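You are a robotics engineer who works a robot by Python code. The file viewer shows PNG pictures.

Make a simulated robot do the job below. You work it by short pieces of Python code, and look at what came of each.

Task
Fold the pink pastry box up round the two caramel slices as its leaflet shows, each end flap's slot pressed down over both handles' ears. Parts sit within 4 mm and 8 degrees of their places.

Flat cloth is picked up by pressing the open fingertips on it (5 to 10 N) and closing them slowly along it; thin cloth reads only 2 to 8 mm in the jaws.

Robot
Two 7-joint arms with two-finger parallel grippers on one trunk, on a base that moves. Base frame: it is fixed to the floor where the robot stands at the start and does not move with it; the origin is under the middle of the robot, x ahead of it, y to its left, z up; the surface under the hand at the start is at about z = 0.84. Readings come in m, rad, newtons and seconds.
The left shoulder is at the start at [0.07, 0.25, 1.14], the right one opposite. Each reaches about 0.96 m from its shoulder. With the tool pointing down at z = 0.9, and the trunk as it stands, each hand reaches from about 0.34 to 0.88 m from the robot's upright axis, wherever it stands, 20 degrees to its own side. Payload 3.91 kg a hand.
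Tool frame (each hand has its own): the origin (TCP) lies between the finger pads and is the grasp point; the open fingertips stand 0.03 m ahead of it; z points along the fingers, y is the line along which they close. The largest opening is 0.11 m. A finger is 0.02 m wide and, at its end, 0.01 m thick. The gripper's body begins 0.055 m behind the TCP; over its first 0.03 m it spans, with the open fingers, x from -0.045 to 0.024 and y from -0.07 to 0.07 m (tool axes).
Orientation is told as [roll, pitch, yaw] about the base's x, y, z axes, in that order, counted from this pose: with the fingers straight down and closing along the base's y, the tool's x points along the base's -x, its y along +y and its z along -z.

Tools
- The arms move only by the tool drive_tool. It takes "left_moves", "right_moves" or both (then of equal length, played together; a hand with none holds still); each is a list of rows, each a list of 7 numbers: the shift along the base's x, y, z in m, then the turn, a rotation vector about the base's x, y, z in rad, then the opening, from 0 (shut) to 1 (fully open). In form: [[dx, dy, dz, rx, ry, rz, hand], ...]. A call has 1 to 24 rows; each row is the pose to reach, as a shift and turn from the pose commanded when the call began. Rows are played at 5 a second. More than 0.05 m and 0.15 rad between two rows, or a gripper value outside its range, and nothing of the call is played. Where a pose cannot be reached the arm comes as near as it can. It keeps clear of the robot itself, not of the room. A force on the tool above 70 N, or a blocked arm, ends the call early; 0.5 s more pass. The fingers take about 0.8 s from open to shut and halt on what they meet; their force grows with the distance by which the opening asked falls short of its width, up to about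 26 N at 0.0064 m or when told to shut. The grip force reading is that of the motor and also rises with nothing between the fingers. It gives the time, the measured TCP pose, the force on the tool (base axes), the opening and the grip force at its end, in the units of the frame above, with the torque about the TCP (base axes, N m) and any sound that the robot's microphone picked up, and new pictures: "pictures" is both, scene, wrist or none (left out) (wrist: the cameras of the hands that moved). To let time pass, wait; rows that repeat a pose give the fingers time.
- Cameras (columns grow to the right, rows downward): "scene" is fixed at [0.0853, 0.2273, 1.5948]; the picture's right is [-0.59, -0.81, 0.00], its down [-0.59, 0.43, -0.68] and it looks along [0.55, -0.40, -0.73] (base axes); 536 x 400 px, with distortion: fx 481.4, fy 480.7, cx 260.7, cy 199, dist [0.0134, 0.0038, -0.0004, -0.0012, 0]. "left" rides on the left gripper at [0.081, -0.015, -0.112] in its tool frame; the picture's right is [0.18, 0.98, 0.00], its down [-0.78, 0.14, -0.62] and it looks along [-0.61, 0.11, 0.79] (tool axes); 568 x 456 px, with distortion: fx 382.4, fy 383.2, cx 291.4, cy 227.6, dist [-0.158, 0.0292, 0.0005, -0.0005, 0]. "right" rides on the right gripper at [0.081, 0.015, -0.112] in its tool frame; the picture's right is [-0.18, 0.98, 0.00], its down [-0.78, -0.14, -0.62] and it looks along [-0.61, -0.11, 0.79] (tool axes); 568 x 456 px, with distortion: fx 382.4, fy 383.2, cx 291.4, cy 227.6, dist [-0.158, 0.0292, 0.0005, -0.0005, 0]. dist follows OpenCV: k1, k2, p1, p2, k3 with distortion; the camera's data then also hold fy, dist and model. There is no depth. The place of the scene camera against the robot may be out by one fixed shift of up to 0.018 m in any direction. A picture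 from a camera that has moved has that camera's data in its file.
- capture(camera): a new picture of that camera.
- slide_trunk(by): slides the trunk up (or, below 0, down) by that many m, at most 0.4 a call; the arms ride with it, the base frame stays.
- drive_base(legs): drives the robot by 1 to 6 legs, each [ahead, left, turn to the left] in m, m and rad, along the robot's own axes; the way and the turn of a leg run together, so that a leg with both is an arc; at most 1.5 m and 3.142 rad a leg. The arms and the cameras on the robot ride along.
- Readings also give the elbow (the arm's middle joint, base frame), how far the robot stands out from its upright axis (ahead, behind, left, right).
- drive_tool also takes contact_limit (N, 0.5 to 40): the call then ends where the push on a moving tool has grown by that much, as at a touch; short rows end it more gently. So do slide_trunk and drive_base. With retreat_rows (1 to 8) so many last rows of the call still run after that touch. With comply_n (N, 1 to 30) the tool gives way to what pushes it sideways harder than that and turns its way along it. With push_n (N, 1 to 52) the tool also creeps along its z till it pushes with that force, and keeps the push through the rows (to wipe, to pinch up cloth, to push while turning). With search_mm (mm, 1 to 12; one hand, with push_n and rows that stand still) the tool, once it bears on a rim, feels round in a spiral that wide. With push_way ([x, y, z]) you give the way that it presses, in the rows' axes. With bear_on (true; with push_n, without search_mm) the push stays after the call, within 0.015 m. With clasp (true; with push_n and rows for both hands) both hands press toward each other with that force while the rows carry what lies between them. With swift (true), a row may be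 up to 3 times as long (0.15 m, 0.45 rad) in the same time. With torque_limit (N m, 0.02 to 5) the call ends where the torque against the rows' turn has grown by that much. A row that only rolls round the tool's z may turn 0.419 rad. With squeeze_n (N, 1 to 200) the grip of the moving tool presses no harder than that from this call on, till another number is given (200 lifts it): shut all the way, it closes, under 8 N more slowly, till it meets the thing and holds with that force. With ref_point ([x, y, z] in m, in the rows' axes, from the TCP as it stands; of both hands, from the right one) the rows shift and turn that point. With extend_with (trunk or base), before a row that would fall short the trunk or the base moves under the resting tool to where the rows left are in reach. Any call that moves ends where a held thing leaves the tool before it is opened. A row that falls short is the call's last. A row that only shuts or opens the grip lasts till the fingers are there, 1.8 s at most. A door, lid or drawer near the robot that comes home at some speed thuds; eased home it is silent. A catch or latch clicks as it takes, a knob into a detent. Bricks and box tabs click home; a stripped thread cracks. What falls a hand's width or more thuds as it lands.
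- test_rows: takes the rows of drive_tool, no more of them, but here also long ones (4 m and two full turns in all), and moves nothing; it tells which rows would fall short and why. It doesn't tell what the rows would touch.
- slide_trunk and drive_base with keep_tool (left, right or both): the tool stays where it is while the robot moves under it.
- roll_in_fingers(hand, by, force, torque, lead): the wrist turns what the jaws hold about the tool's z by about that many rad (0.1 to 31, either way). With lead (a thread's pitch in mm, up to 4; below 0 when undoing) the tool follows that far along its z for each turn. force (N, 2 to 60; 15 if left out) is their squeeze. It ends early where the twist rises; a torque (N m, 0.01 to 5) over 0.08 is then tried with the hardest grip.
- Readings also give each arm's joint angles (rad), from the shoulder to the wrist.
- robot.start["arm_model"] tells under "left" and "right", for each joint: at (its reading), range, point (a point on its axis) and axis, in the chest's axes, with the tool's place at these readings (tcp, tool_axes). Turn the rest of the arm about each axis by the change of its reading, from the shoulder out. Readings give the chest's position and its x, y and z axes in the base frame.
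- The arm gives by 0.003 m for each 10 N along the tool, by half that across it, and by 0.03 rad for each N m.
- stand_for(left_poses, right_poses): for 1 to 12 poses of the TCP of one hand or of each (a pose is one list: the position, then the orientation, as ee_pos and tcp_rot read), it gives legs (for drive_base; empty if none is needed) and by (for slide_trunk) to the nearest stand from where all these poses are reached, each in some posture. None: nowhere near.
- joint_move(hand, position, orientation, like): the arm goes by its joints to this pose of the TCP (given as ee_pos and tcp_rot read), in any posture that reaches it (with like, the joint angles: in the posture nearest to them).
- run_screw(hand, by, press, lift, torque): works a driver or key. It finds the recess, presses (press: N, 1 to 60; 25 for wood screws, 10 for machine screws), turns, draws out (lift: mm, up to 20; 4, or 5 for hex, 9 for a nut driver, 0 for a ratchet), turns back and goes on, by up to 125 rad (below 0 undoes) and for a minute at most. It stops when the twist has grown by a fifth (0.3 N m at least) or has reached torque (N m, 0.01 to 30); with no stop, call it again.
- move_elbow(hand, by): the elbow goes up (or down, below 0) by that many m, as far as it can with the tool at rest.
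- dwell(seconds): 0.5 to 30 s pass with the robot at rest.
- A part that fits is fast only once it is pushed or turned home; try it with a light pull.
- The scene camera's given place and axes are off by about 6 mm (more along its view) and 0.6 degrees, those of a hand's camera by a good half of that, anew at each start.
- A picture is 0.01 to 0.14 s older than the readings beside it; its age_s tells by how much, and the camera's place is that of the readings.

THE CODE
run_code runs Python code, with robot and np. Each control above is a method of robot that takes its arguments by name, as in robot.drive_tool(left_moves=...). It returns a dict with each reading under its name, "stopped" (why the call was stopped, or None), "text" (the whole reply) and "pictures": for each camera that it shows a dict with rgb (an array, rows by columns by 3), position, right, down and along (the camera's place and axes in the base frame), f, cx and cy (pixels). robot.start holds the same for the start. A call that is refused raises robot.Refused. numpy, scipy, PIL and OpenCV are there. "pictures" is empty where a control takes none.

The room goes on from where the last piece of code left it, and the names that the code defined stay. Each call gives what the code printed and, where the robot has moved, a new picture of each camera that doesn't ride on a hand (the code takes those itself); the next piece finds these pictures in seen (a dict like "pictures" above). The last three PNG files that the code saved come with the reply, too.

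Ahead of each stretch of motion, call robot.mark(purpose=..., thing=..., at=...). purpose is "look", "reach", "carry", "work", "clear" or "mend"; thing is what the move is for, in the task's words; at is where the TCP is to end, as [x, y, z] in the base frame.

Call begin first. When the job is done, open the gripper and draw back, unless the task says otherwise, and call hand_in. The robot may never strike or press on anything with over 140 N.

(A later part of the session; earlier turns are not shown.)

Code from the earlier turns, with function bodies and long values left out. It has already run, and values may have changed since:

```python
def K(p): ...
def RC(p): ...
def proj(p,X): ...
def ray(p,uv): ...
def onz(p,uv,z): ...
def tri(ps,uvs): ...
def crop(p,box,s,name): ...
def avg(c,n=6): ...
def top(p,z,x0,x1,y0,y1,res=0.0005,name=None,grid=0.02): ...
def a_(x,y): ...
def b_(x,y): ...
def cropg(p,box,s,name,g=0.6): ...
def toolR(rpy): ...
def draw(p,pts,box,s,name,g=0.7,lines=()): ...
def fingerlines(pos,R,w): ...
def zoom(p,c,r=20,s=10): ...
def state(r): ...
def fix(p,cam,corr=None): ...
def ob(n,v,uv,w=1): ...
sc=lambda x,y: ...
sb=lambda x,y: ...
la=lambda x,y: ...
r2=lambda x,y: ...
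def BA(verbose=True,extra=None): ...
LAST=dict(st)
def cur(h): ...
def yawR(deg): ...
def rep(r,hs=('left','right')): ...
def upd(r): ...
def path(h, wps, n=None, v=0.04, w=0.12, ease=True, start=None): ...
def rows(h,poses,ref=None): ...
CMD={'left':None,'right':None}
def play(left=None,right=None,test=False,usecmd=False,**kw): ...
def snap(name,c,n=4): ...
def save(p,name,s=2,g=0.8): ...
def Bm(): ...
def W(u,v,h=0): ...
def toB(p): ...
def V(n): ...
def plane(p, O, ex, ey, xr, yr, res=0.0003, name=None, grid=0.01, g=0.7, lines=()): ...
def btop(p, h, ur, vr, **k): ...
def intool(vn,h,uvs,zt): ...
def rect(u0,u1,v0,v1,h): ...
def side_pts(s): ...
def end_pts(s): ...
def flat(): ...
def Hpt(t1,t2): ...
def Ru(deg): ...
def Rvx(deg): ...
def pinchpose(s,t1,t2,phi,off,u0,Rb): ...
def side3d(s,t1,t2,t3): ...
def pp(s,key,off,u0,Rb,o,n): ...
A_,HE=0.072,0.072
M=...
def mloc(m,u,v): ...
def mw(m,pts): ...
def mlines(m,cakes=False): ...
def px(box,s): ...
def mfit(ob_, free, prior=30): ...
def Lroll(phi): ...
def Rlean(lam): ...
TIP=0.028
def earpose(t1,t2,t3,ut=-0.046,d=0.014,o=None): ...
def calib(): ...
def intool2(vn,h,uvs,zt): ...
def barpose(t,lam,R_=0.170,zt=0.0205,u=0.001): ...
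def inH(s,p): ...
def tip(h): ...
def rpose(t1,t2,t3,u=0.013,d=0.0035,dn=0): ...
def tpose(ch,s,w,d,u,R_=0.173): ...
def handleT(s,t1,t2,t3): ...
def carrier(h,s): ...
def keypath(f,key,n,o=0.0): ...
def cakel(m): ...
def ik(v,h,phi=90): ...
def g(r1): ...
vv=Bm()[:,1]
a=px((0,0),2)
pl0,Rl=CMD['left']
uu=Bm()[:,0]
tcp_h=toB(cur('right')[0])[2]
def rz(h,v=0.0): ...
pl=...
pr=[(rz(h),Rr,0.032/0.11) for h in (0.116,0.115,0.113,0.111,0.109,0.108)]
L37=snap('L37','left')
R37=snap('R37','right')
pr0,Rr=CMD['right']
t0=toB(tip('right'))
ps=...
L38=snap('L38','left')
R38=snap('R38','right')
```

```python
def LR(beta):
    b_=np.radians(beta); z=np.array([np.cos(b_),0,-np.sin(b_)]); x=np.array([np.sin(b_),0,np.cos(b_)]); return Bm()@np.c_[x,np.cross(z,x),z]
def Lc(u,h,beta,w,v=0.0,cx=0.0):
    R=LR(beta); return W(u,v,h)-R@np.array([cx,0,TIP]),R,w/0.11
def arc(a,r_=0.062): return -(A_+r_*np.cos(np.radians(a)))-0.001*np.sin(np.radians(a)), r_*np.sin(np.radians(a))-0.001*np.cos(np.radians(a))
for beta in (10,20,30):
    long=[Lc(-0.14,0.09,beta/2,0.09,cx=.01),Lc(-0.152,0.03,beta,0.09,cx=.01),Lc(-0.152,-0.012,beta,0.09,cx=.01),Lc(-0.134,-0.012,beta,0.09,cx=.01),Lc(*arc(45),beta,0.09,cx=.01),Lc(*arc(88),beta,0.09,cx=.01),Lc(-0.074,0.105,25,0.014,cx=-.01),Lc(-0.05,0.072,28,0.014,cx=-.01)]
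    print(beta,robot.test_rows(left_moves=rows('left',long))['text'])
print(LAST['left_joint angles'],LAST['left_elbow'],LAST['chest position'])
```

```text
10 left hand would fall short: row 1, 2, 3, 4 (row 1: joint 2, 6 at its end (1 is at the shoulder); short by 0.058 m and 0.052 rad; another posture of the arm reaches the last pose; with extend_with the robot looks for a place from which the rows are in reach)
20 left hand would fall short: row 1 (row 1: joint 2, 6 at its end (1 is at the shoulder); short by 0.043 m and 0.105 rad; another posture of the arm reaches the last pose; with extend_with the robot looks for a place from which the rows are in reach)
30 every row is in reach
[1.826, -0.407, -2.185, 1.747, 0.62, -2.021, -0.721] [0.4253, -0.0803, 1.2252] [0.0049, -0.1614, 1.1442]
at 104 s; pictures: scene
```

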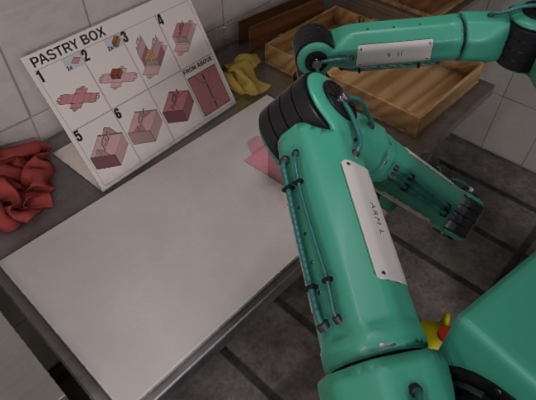

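```python
robot.mark(purpose='reach',thing='near end wall of the box',at=[float(x) for x in Lc(-0.134,-0.012,30,0.092,cx=.01)[0]])
pl=path('left',[Lc(-0.105,0.115,18,0.05,v=0.01,cx=.01),Lc(-0.135,0.08,30,0.092,cx=.01),Lc(-0.156,0.035,30,0.092,cx=.01),Lc(-0.156,-0.008,30,0.092,cx=.01),Lc(-0.148,-0.014,30,0.092,cx=.01),Lc(-0.136,-0.013,30,0.092,cx=.01)],v=0.025,w=0.12)
pr0,Rr=cur('right'); print(len(pl))
pr=[(pr0+[0,0,z],Rr,o) for z,o in((-0.001,0.04),(-0.002,0.04),(-0.003,0.0),(-0.004,0.0))]
play(left=pl,right=pr,test=True)
r=play(left=pl,right=pr,squeeze_n=15)
L39=snap('L39','left'); R39=snap('R39','right')
M.update(l1=90,l2=89,l3=89,r1=90,r2=89,r3=89)
draw(R39,[],(0,0,568,300),2,'a.png',lines=mlines(M)); draw(L39,[],(0,0,568,300),2,'b.png',lines=mlines(M,True))
print(toB(tip('right')),toB(tip('left')))
```

```text
11
every row is in reach
t 107.1 stopped: None
  left pos [0.4682, -0.3311, 0.8471] rot [   0.7   60.4 -168.2] F [0.6, 0.4, 0.1] T [-0.02, 0.02, 0.01] w 0.0917 gf 0.1
  right pos [0.6548, -0.2943, 0.954] rot [ 0.1 -0.2 11.1] F [-1.3, -0.5, 1.4] T [-0.01, -0.04, 0.0] w 0.0029 gf 15.6
[ 0.02341935 -0.00022423  0.07150018] [-0.1424995  -0.00098964 -0.02120921]
at 107 s; pictures: scene, a.png, b.png
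```

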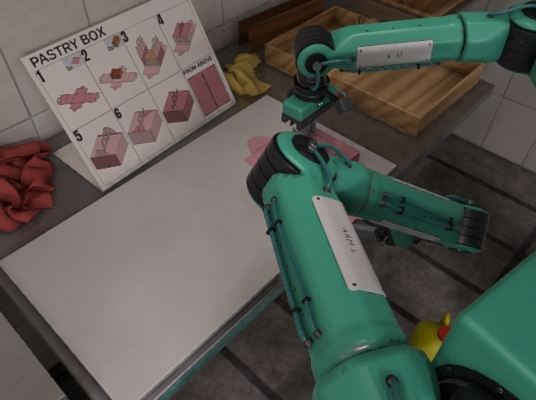

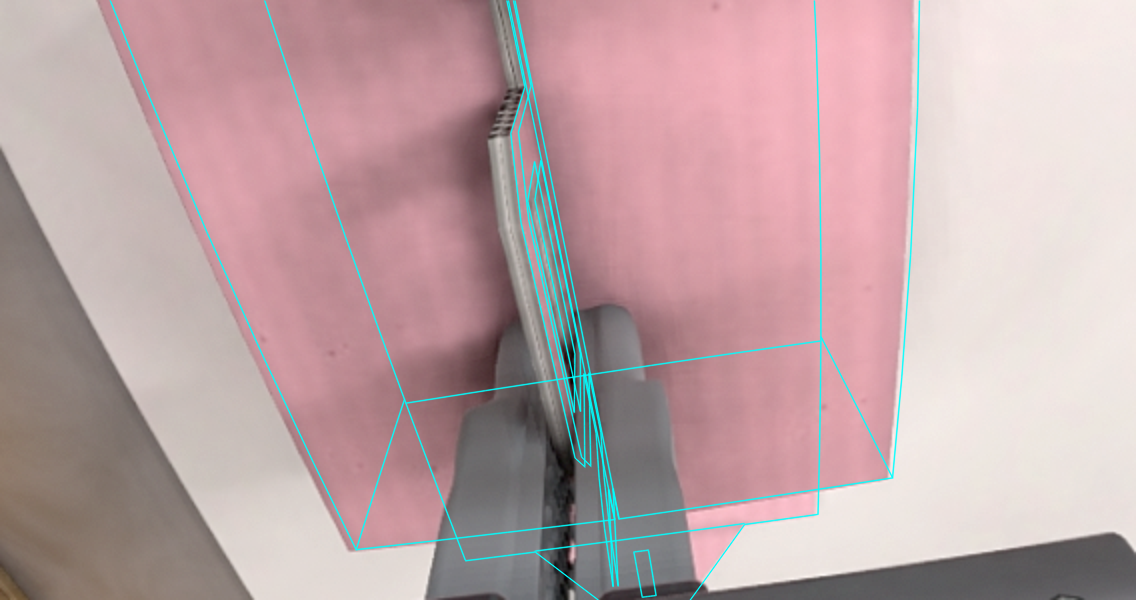

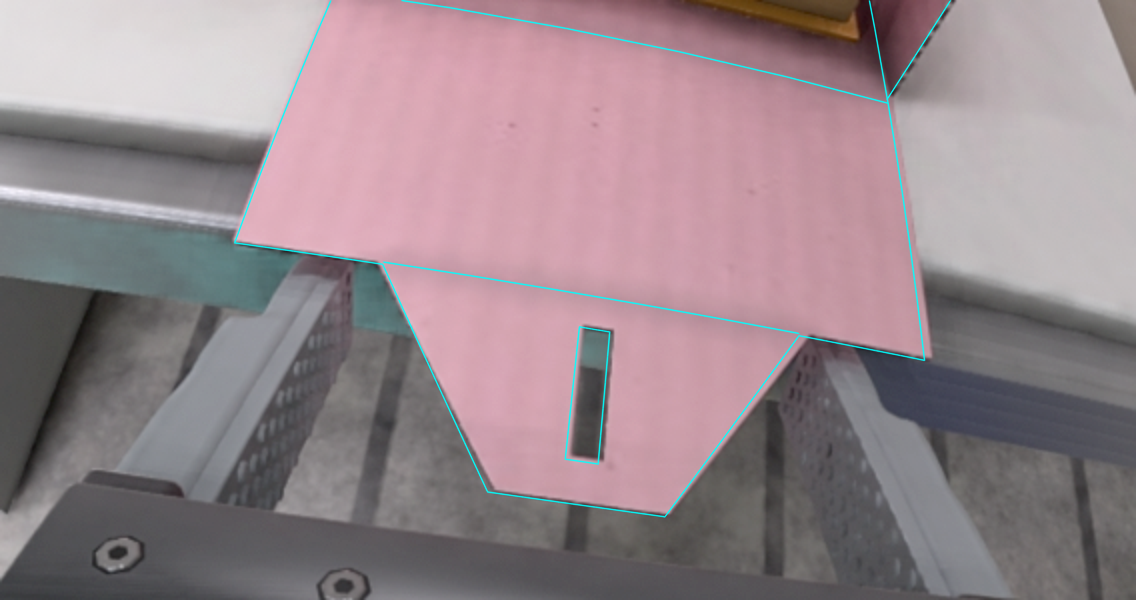

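```python
robot.mark(purpose='work',thing='near end wall of the box: fold it up',at=[float(x) for x in Lc(*arc(88),30,0.092,cx=.01)[0]])
ps=[Lc(-0.135,-0.007,30,0.092,cx=.01)]+[Lc(*arc(a_),30,0.092,cx=.01) for a_ in (2,13,25,37,49,61,72,81,86,87.5)]
r=play(left=ps,contact_limit=6)
M.update(n1=87.5,n2=0)
L40=snap('L40','left'); R40=snap('R40','right')
draw(L40,[],(0,0,568,300),2,'b.png',lines=mlines(M)); draw(L40,[],(220,20,380,200),6,'c.png')
print(toB(tip('right')),toB(tip('left')))
```

```text
t 111.8 stopped: None
  left pos [0.5285, -0.3167, 0.922] rot [  -0.3   59.8 -169.7] F [-0.6, -0.4, -0.6] T [0.0, 0.0, 0.02] w 0.0917 gf 0.0
[ 2.35556198e-02 -4.70221350e-05  7.14001820e-02] [-0.0807163   0.00162359  0.05342279]
at 112 s; pictures: scene, b.png, c.png
```

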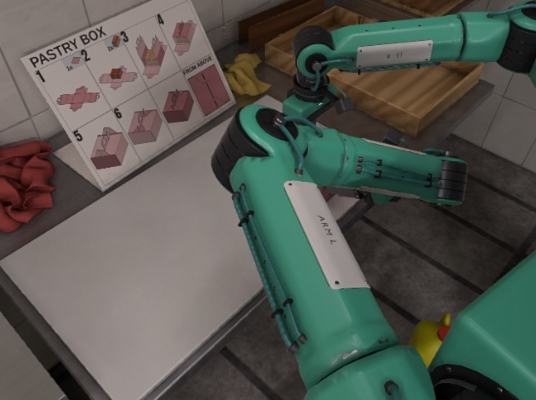

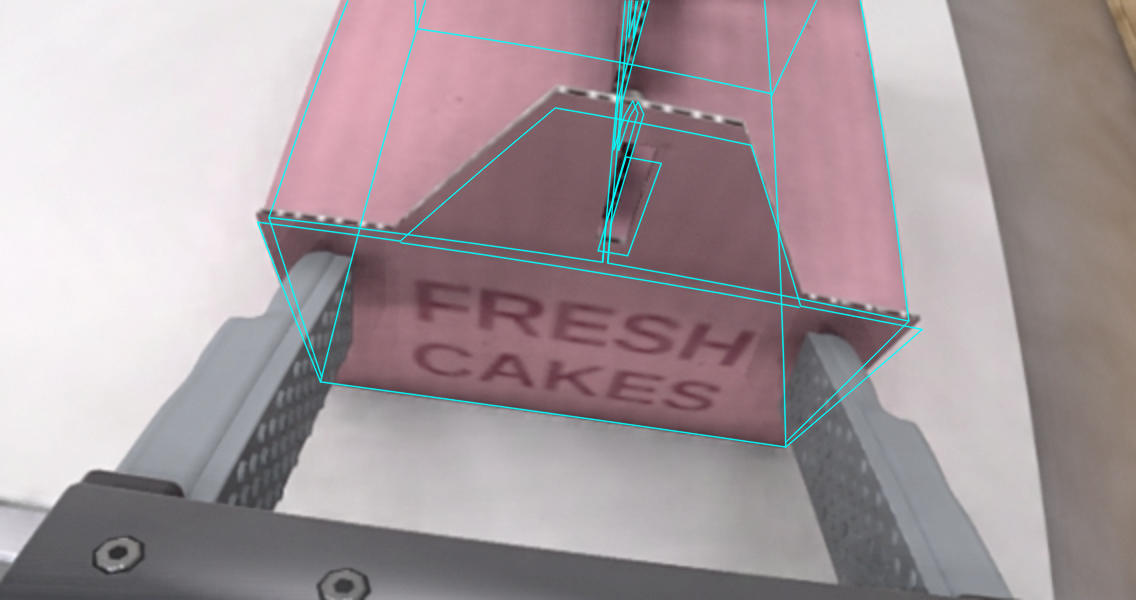

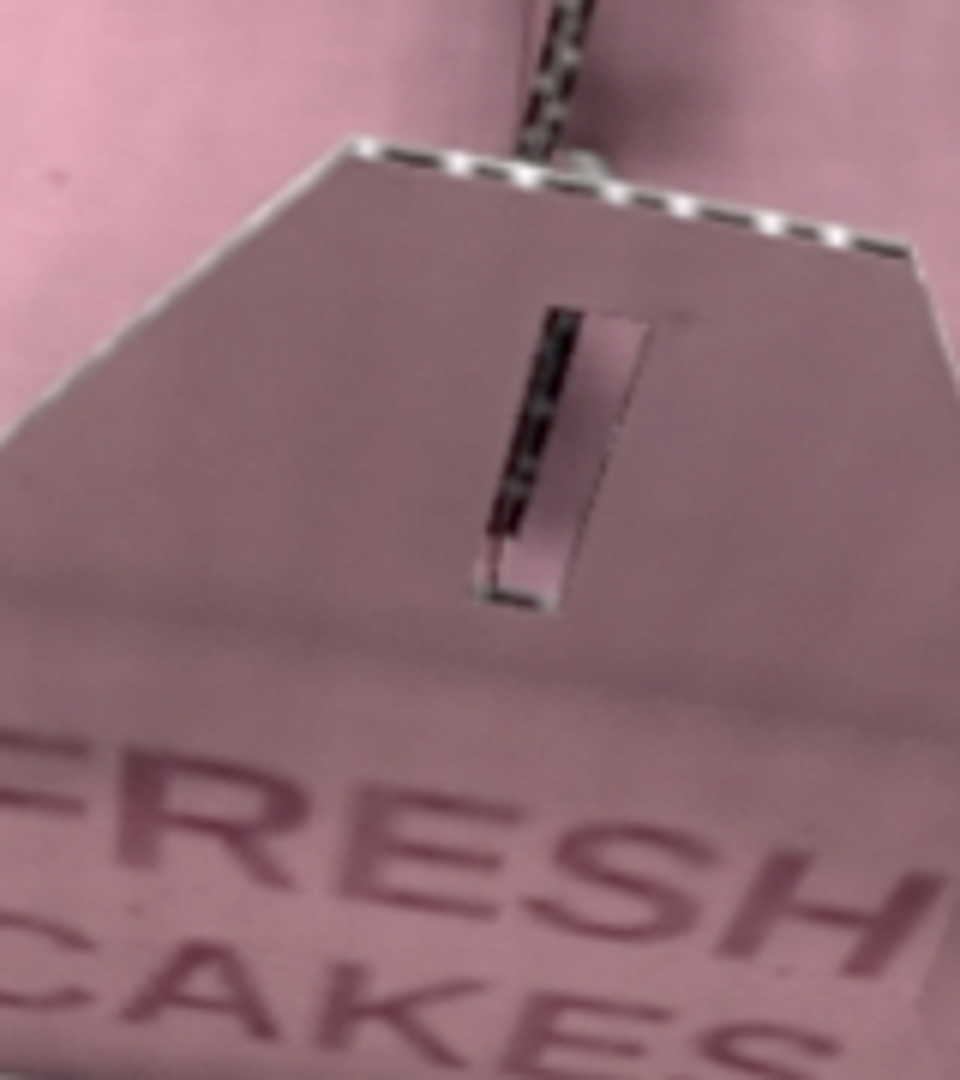

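```python
a=px((0,0),2); c=px((220,20),6)
mfit([(L40,(-184,14.5),c(349,150)),(L40,(-184,-14.5),c(911,256)),(L40,(-176.5,2.75),c(549,305)),(L40,(-176.5,-2.75),c(652,321)),(L40,(-151,2.75),c(472,597)),(L40,(-151,-2.75),c(556,610)),(L40,(-144.5,66),a(257,215)),(L40,(-144.5,-66),a(920,319)),(L40,(-72,66),a(321,381)),(L40,(-72,-66),a(787,446))],['x','y','n1','n2'],prior=10)
def onu(p,uvs,u):
    d=ray(p,uvs)@Bm(); o=toB(p['position']); return (o+d*((u-o[0])/d[:,0])[:,None])
print('cam',toB(L40['position']))
print('ear tip',onu(L40,[c(565,160),c(608,168)],-0.061).round(4),'ear base',onu(L40,[c(487,533),c(520,537)],-0.061).round(4))
print('ear right edge',onu(L40,[c(582,312)],-0.061).round(4))
print('handle edge',onu(L40,[c(518,155),c(552,160)],-0.028).round(4))
print('slot',toB(mw(M,[(-.1765,0)])[0]), 'R tip',toB(tip('right')),'L tip',toB(tip('left')))
draw(L40,[],(220,20,380,200),6,'c.png',lines=mlines(M));
```

```text
{'x': 0.6319, 'y': -0.298, 'n1': 89.0, 'n2': 0.7} res mm [0.6 1.2 0.5 0.4 0.4 0.4 0.7 0.4 0.7 0.9]
cam [-0.16169047  0.01533065  0.191024  ]
ear tip [[-0.061   0.0024  0.1027]
 [-0.061  -0.      0.1027]] ear base [[-0.061   0.001   0.0706]
 [-0.061  -0.0012  0.0707]]
ear right edge [[-0.061  -0.0009  0.0917]]
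handle edge [[-0.028   0.0015  0.0734]
 [-0.028  -0.001   0.0736]]
slot [-7.35091647e-02 -1.37954314e-17  1.04487402e-01] R tip [ 0.02339183 -0.00049514  0.07140018] L tip [-0.08088009  0.00117547  0.05342279]
at 112 s; pictures: c.png
```

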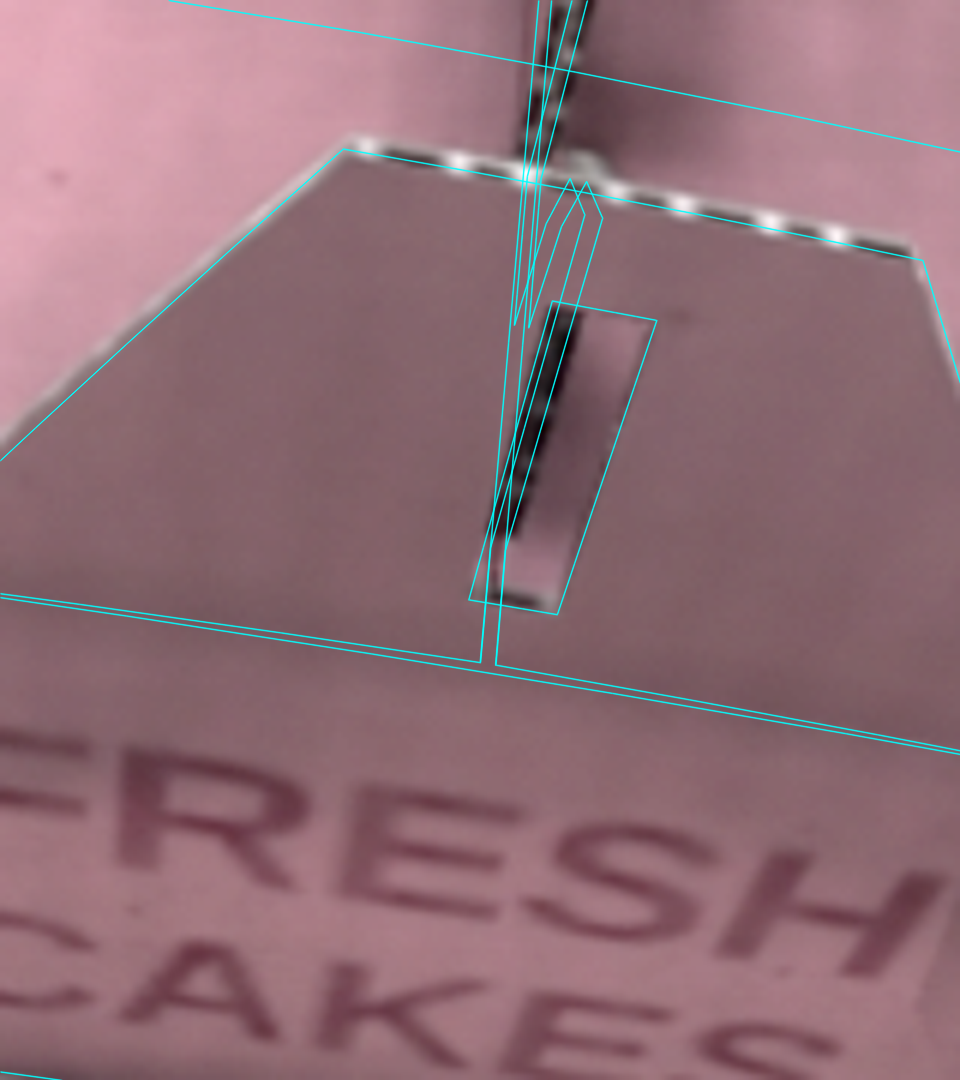

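```python
uu=Bm()[:,0]; vv=Bm()[:,1]
def flapL(g_,rc,beta=30,w=0.012,t=0.001,s=-1):
    a_=np.radians(g_); off=0.010*abs(np.sin(np.radians(g_-beta)))+t
    u=-A_+rc*np.sin(a_)-off*np.cos(a_); h=HE+rc*np.cos(a_)+off*np.sin(a_)
    return Lc(u,h,beta,w)
robot.mark(purpose='work',thing='near end flap: slot down over both ears',at=[float(x) for x in flapL(92,0.028)[0]])
tl=toB(cur('left')[0]+cur('left')[1]@[0.01,0,TIP]); print('upper corner',tl)
pl=[Lc(-0.0745,0.064,30,0.07,cx=.01),Lc(-0.074,0.066,30,0.04,cx=.01),Lc(-0.074,0.067,30,0.012,cx=.01),Lc(-0.074,0.068,30,0.012,cx=.01),Lc(-0.074,0.078,30,0.012,cx=.01),Lc(-0.074,0.092,30,0.012,cx=.01),flapL(0,0.022),flapL(8,0.023),flapL(17,0.023),flapL(26,0.024),flapL(35,0.024)]
pr0,Rr=cur('right')
pr=[(pr0+np.array([0,0,-0.0023])*x-vv*0.0005*x,Rr,0.0) for x in (0.3,0.7,1)]
r=play(left=pl,right=pr,contact_limit=4,squeeze_n=15)
M.update(n1=90,n2=35,l2=90,r2=90,l3=90,r3=90)
L41=snap('L41','left')
draw(L41,[],(0,0,568,300),2,'b.png',lines=mlines(M)); draw(L41,[],(220,60,380,240),6,'c.png')
print(toB(tip('right')),toB(tip('left')))
```

```text
upper corner [-0.0758527   0.00112297  0.06206701]
t 113.2 stopped: stopped in row 5 (left hand): the force on the tool changed by as much as was asked; the commanded pose now lies on the row's line, as far along as the tool got
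  left pos [0.5311, -0.3177, 0.9249] rot [  -0.2   59.8 -169.1] F [-2.6, -1.3, 1.3] T [-0.01, -0.02, -0.05] w 0.066 gf 0.4
  right pos [0.656, -0.2945, 0.951] rot [ 0.1 -0.3 11.1] F [3.2, 0.6, 0.9] T [0.03, -0.06, 0.02] w 0.0029 gf 15.5
[ 0.02445176 -0.00109645  0.06850041] [-0.07851733 -0.00014197  0.0563226 ]
at 113 s; pictures: scene, b.png, c.png
```

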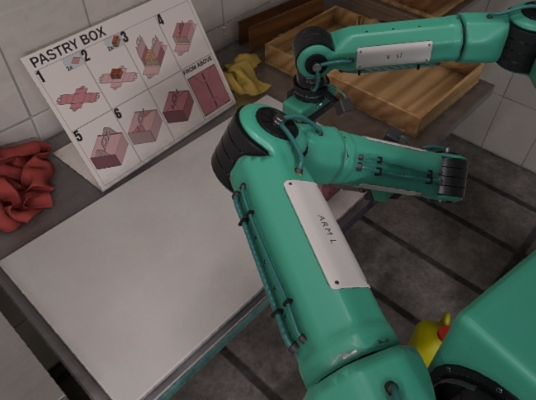

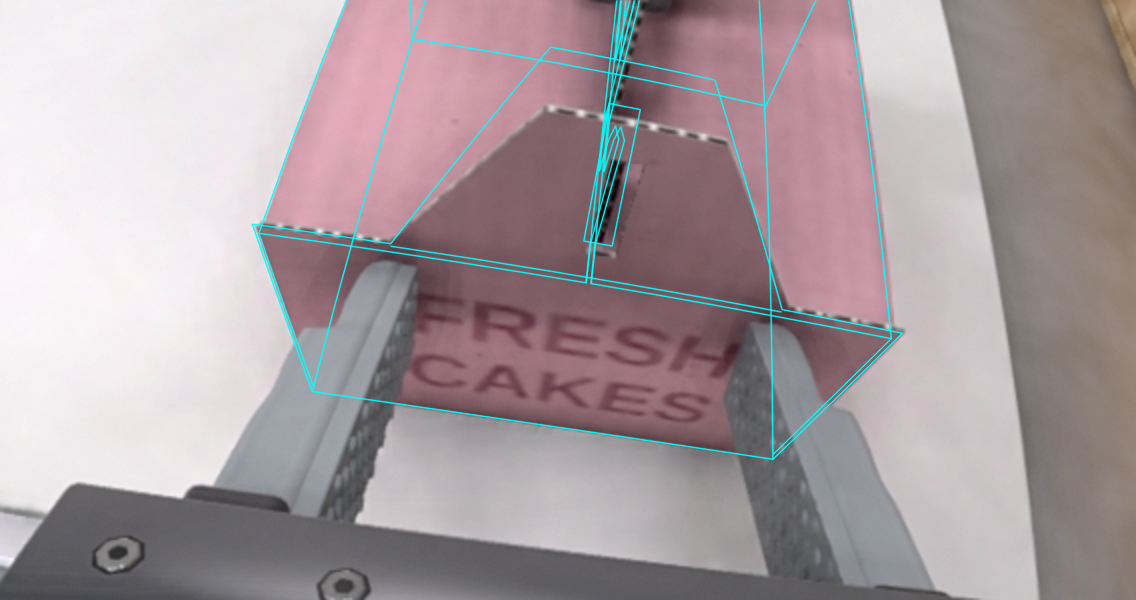

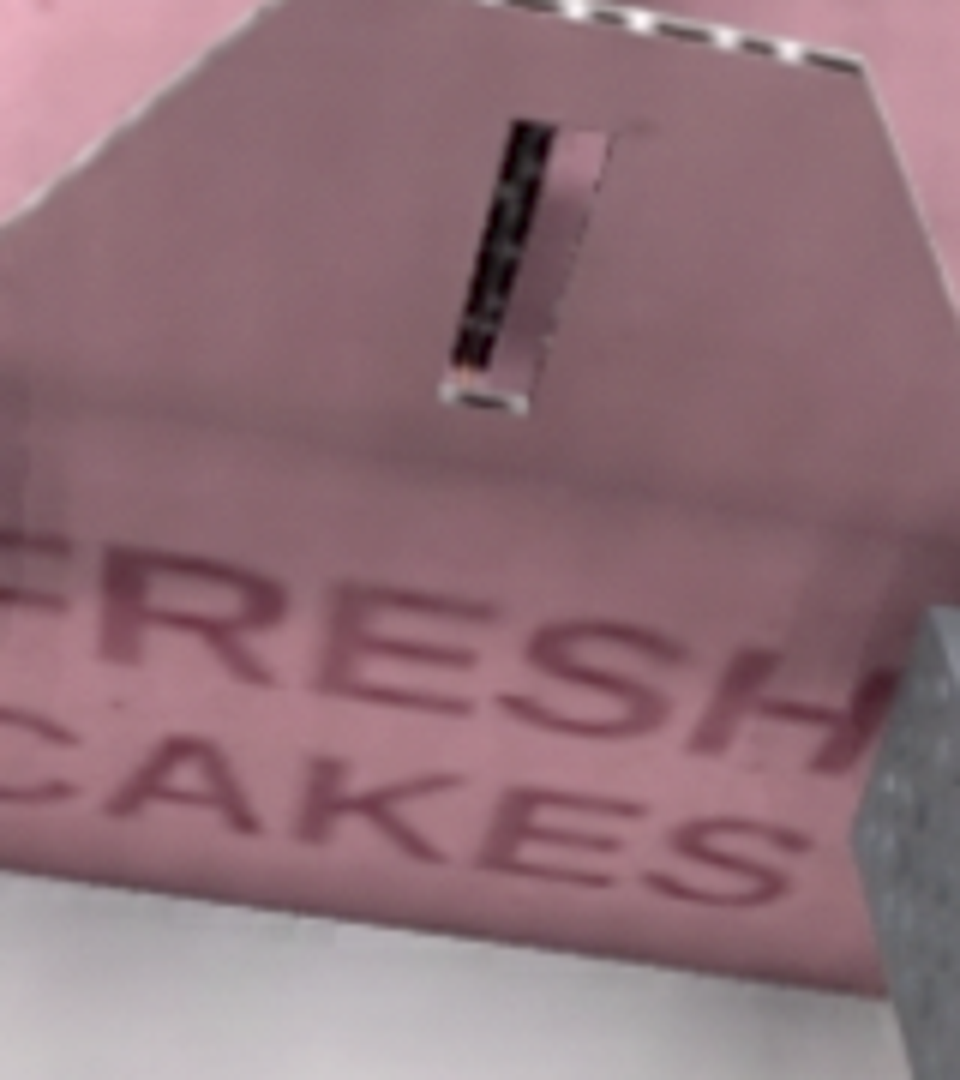

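```python
def flapL(g_,rc,beta=30,w=0.012,t=0.001,uh=-0.0738):
    a_=np.radians(g_); off=0.010*abs(np.sin(np.radians(g_-beta)))+t
    return Lc(uh+rc*np.sin(a_)-off*np.cos(a_),HE+rc*np.cos(a_)+off*np.sin(a_),beta,w)
pl=[Lc(-0.0753,0.065,30,0.05,cx=.01),Lc(-0.0753,0.066,30,0.02,cx=.01),Lc(-0.0753,0.068,30,0.012,cx=.01),Lc(-0.0753,0.076,30,0.012,cx=.01),Lc(-0.0753,0.090,30,0.012,cx=.01),flapL(0,0.021),flapL(8,0.023),flapL(17,0.023),flapL(26,0.024),flapL(35,0.024)]
r=play(left=pl,contact_limit=4)
L42=snap('L42','left')
draw(L42,[],(0,0,568,300),2,'b.png',lines=mlines(M)); draw(L42,[],(220,60,380,240),6,'c.png')
print(toB(tip('right')),toB(tip('left')))
```

```text
t 118.4 stopped: None
  left pos [0.5476, -0.3153, 0.9614] rot [   0.8   60.  -168.3] F [-0.6, 1.5, 0.8] T [0.0, 0.01, 0.05] w 0.0122 gf 0.3
[ 0.02475051 -0.00136887  0.06900018] [-0.06180498 -0.00107921  0.09292083]
at 118 s; pictures: scene, b.png, c.png
```

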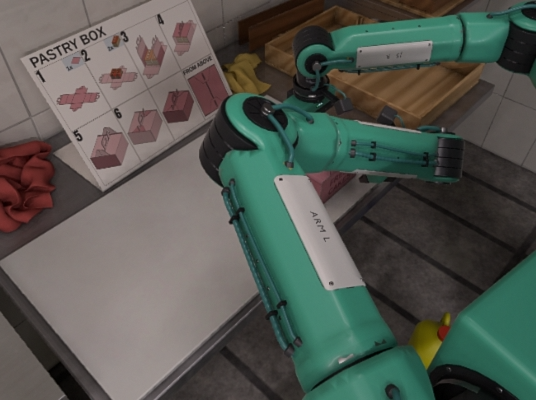

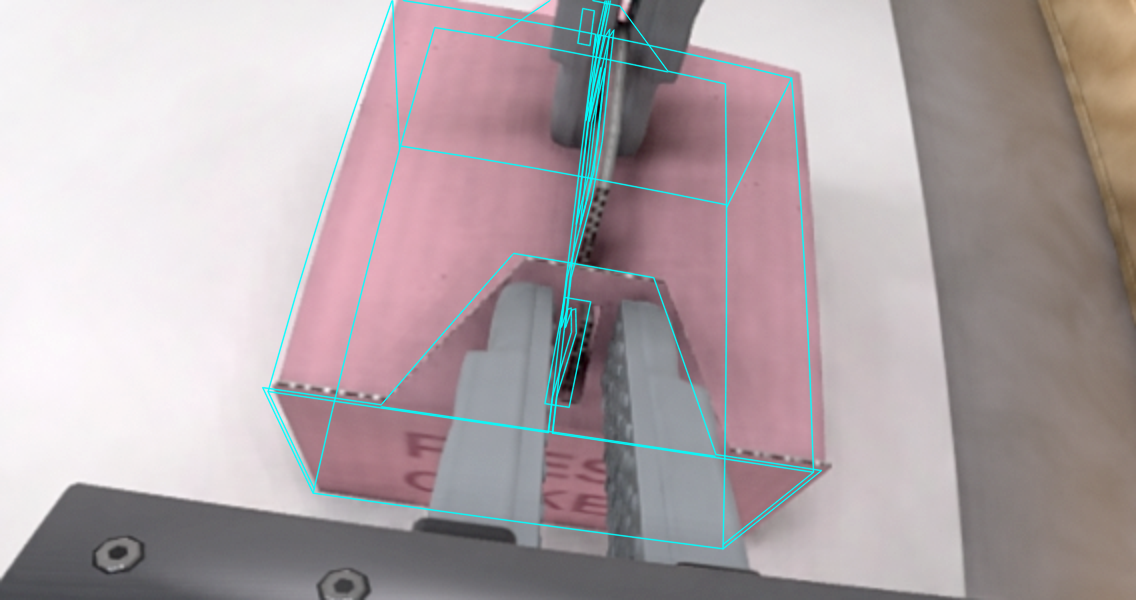

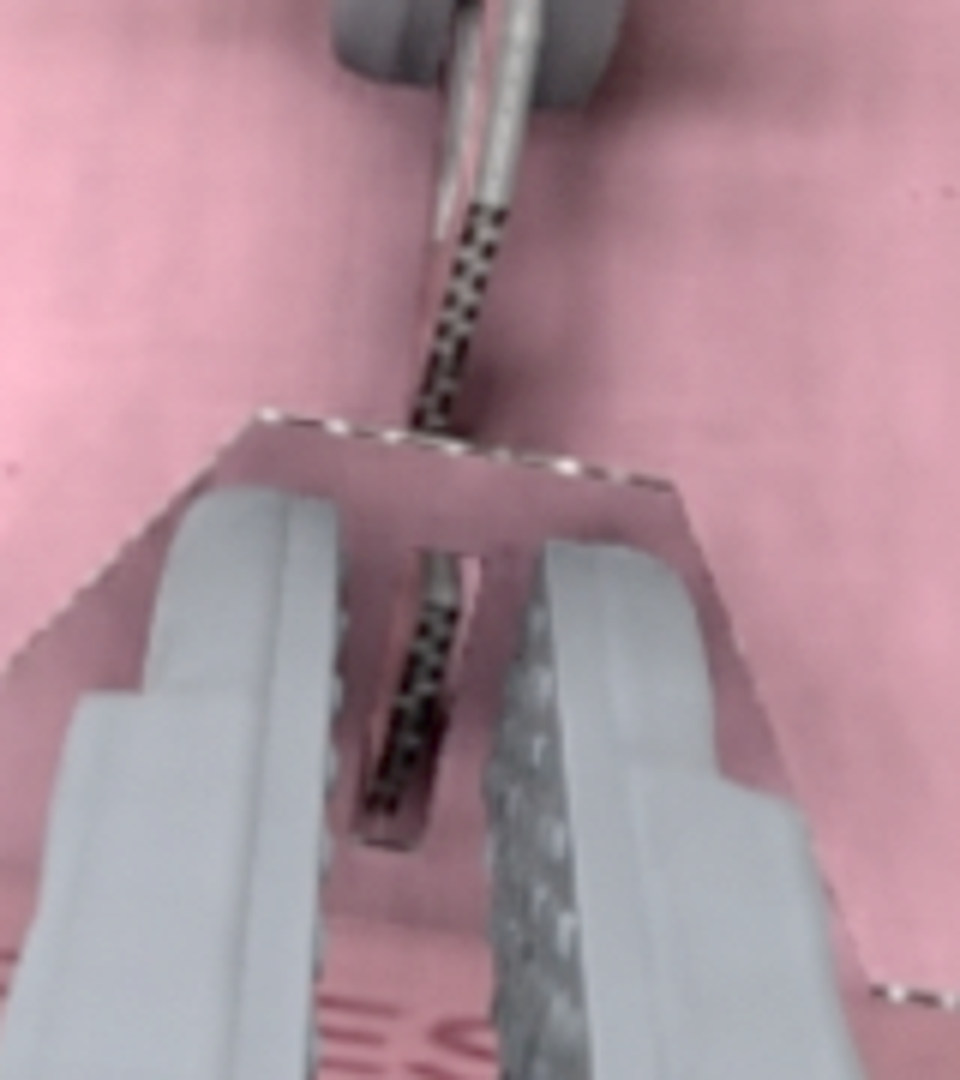

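```python
pl=[flapL(g_,rc) for g_,rc in((44,0.0245),(54,0.025),(64,0.026),(73,0.027),(80,0.0275),(85,0.028),(88,0.028),(91,0.028),(93,0.028))]
r=play(left=pl,contact_limit=6); print(r['text'][:300])
M.update(n2=90)
L43=snap('L43','left'); R43=snap('R43','right')
draw(L43,[],(0,0,568,300),2,'b.png'); draw(L43,[],(220,60,380,240),6,'c.png'); draw(R43,[],(0,0,568,300),2,'a.png')
print(toB(tip('right')),toB(tip('left')))
```

```text
t 120.7 stopped: None
  left pos [0.563, -0.3111, 0.949] rot [-1.00e-01  5.99e+01 -1.69e+02] F [-0.7, 0.3, 1.2] T [0.01, -0.02, -0.03] w 0.0118 gf 0.2
time: 120.7
left_ee_pos: [0.563, -0.3111, 0.949]
left_tcp_rot: [-0.001, 1.045, -2.949]
left_contact_force: [-0.7, 0.3, 1.2]
left_wrist_torque: [0.01, -0.02, -0.03]
left_grip_width: 0.0118
left_finger_force: 0.2
left_joint angles: [1.73, -0.202, -1.967, 1.655, 0.782, -1.679, -0.984]
left_elbow: [0.44
[ 0.02486768 -0.00128967  0.06890018] [-0.04593042  0.00027337  0.08044675]
at 121 s; pictures: scene, b.png, c.png, a.png
```

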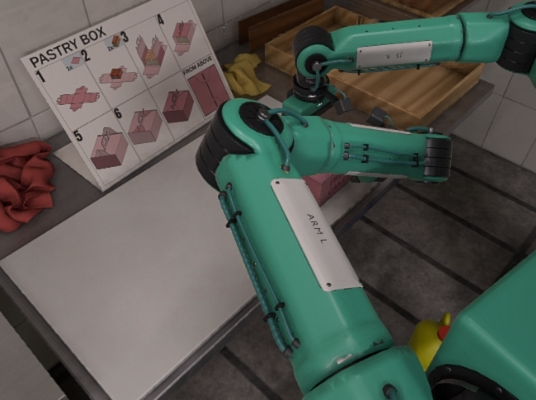

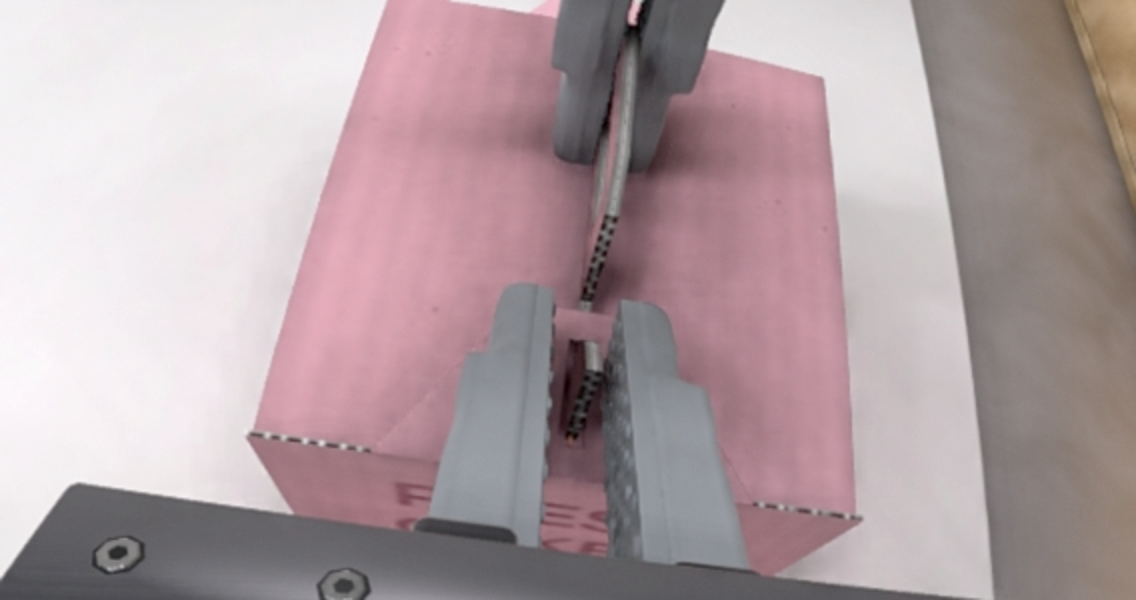

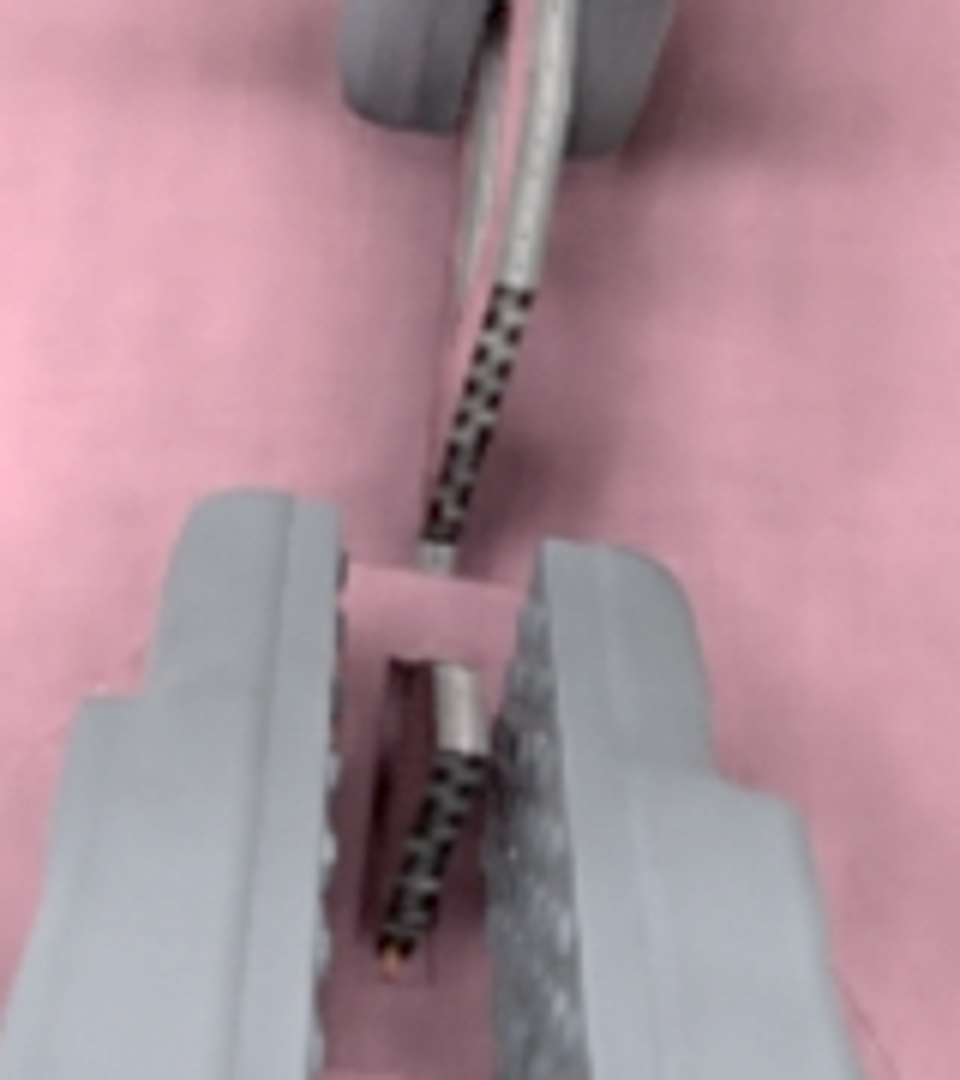

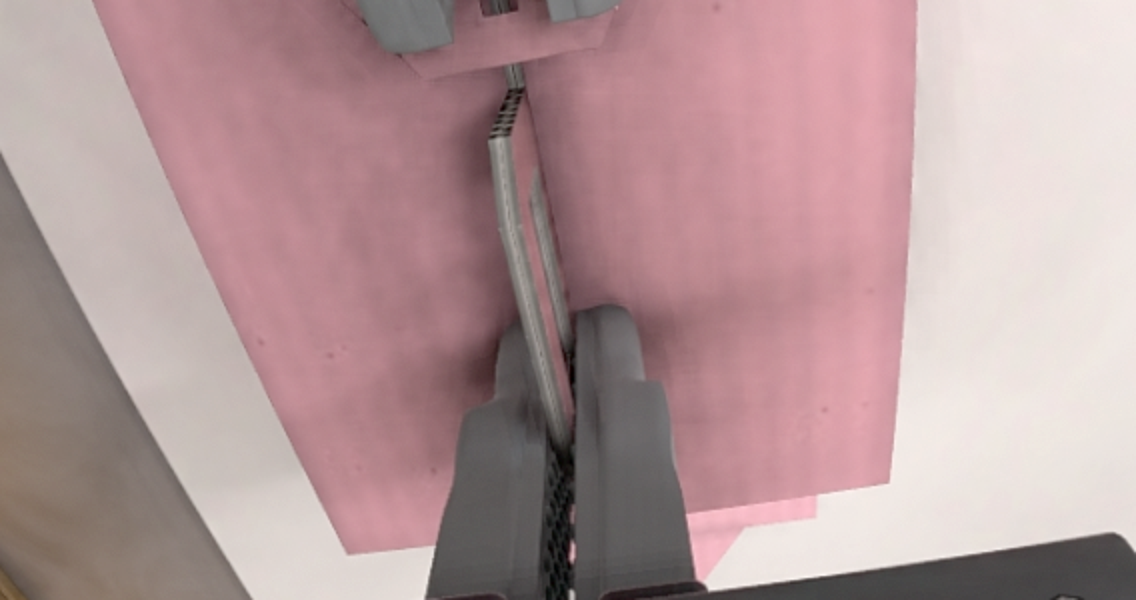

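```python
print(r['text'][-700:]); print(r.keys())
p0,R0_=CMD['left']
r=play(left=[(p0+[0,0,-z]+uu*0.0002,R0_,0.012/0.11) for z in (0.0007,0.0014,0.0021,0.0028,0.0035,0.0042)],usecmd=True,contact_limit=4); print(r['text'])
L44=snap('L44','left'); R44=snap('R44','right')
draw(L44,[],(0,0,568,300),2,'b.png'); draw(R44,[],(150,0,350,120),6,'a.png')
print(toB(tip('right')),toB(tip('left')))
```

```text
.782, -1.679, -0.984]
left_elbow: [0.4499, -0.0076, 1.2008]
right_ee_pos: [0.6565, -0.2946, 0.9514]
right_tcp_rot: [0.002, -0.003, 0.193]
right_contact_force: [0.4, 0.7, 2.2]
right_wrist_torque: [0.01, -0.04, -0.01]
right_grip_width: 0.0029
right_finger_force: 15.6
right_joint angles: [1.644, 0.513, -1.686, 1.497, -1.508, 1.492, -2.354]
right_elbow: [0.4297, -0.588, 1.1726]
left joints allow a turn about the tool's z of: [1.745, -4.538]
trunk travel left (down, up): [-0.583, 0.357]
robot x, y, heading: [0.0013, -0.1557, -0.002]
stands out: [0.709, 0.29, 0.319, 0.507]
chest position: [0.0047, -0.1615, 1.1478]
chest axes: [[1.0, 0.0002, -0.0043], [-0.0002, 1.0, 0.0012], [0.0043, -0.0012, 1.0]]
dict_keys(['stopped', 'text', 'time', 'left_ee_pos', 'left_tcp_rot', 'left_contact_force', 'left_wrist_torque', 'left_grip_width', 'left_finger_force', 'left_joint angles', 'left_elbow', 'right_ee_pos', 'right_tcp_rot', 'right_contact_force', 'right_wrist_torque', 'right_grip_width', 'right_finger_force', 'right_joint angles', 'right_elbow', "left joints allow a turn about the tool's z of", 'trunk travel left (down, up)', 'robot x, y, heading', 'stands out', 'chest position', 'chest axes', 'pictures'])
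t 122.1 stopped: stopped in row 5 (left hand): the force on the tool changed by as much as was asked; the commanded pose now lies on the row's line, as far along as the tool got
  left pos [0.5635, -0.3112, 0.9483] rot [-1.00e-01  5.99e+01 -1.69e+02] F [-0.8, -0.4, 1.3] T [0.0, -0.02, -0.01] w 0.0118 gf 0.0
time: 122.1
left_ee_pos: [0.5635, -0.3112, 0.9483]
left_tcp_rot: [-0.001, 1.045, -2.949]
left_contact_force: [-0.8, -0.4, 1.3]
left_wrist_torque: [0.0, -0.02, -0.01]
left_grip_width: 0.0118
left_finger_force: 0.0
left_joint angles: [1.728, -0.202, -1.967, 1.655, 0.78, -1.677, -0.984]
left_elbow: [0.4499, -0.0076, 1.2008]
right_ee_pos: [0.6564, -0.2947, 0.9513]
right_tcp_rot: [0.002, -0.003, 0.193]
right_contact_force: [0.3, 0.2, 0.3]
right_wrist_torque: [0.02, -0.07, -0.03]
right_grip_width: 0.0029
right_finger_force: 16.0
right_joint angles: [1.644, 0.513, -1.686, 1.497, -1.508, 1.492, -2.354]
right_elbow: [0.4297, -0.588, 1.1726]
left joints allow a turn about the tool's z of: [1.745, -4.538]
trunk travel left (down, up): [-0.583, 0.357]
robot x, y, heading: [0.0013, -0.1557, -0.002]
stands out: [0.709, 0.29, 0.319, 0.507]
chest position: [0.0047, -0.1615, 1.1478]
chest axes: [[1.0, 0.0002, -0.0043], [-0.0002, 1.0, 0.0012], [0.0043, -0.0012, 1.0]]
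stopped in row 5 (left hand): the force on the tool changed by as much as was asked; the commanded pose now lies on the row's line, as far along as the tool got
[ 0.02475051 -0.00136887  0.06880018] [-4.54585047e-02  8.02564663e-05  7.97467531e-02]
at 122 s; pictures: scene, b.png, a.png
```

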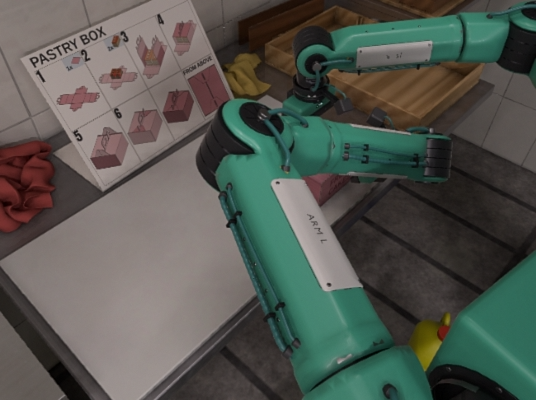

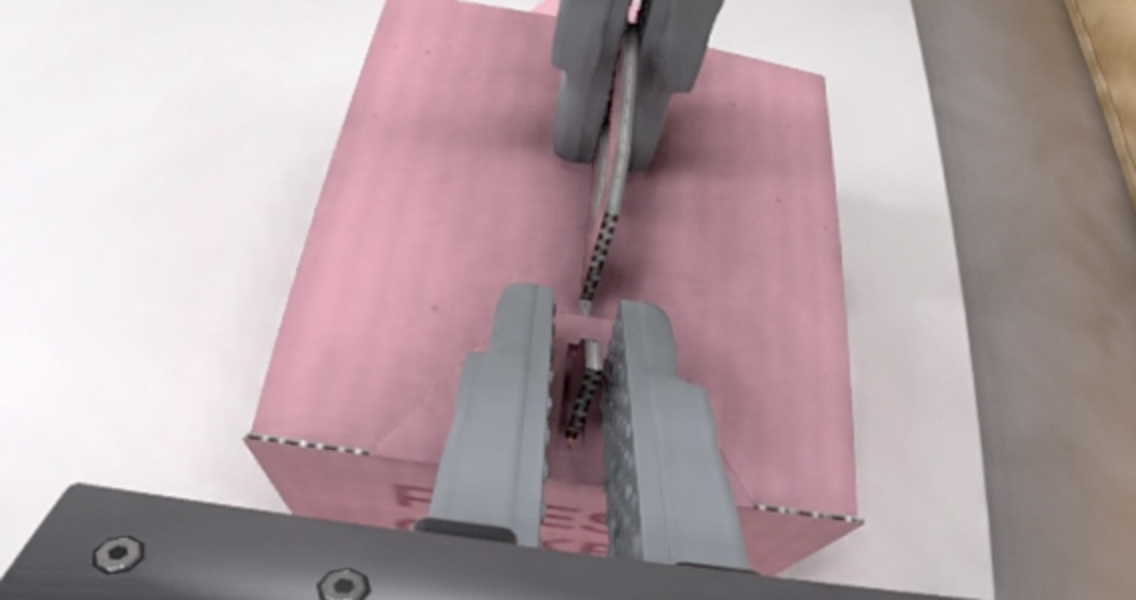

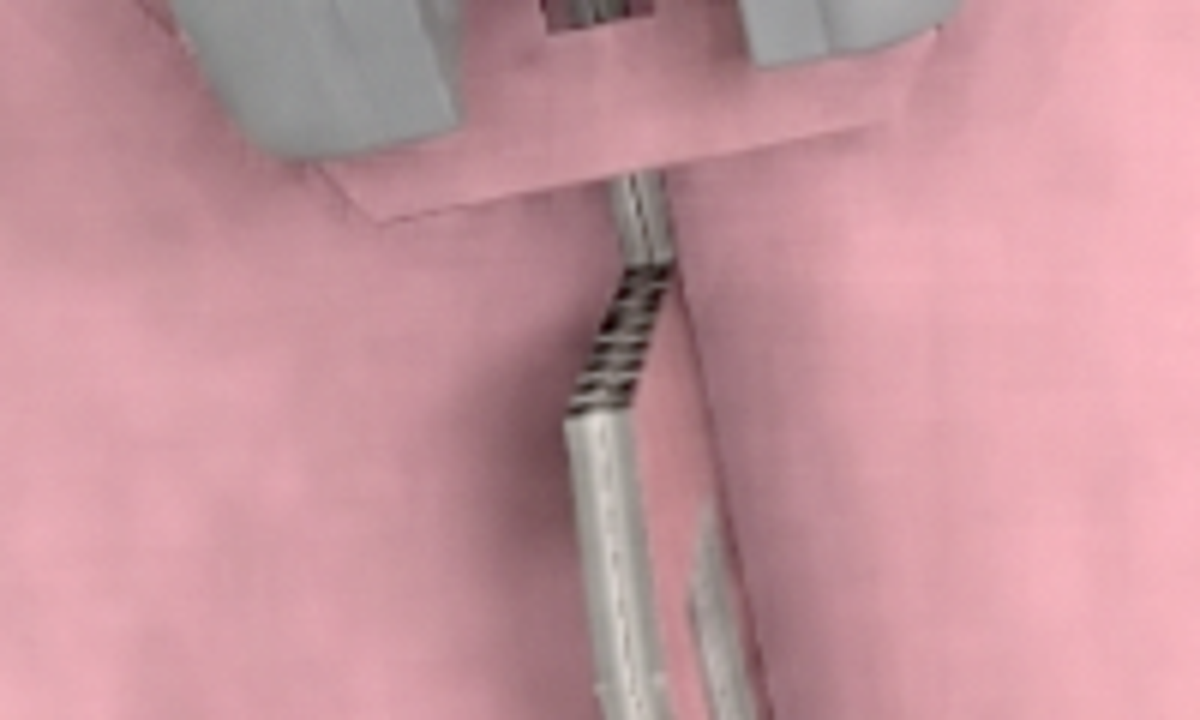

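```python
p0,R0_=cur('left')
robot.mark(purpose='clear',thing='near end flap: see that it stays down',at=[float(x) for x in p0+[0,0,0.012]])
r=play(left=[(p0+[0,0,z]-uu*du,R0_,0.012/0.11) for z,du in ((0.002,0),(0.006,0.001),(0.010,0.003),(0.012,0.004))])
L45=snap('L45','left'); R45=snap('R45','right')
draw(L45,[],(0,0,568,300),2,'b.png'); draw(R45,[],(150,0,350,120),6,'a.png')
print(toB(tip('right')),toB(tip('left')))
```

```text
t 123.4 stopped: None
  left pos [0.5606, -0.3105, 0.9609] rot [-1.00e-01  5.98e+01 -1.69e+02] F [0.9, 0.9, 0.4] T [0.01, -0.02, 0.02] w 0.0118 gf 0.1
[ 0.02475051 -0.00136887  0.06900018] [-0.04820099  0.00131812  0.09229835]
at 123 s; pictures: scene, b.png, a.png
```

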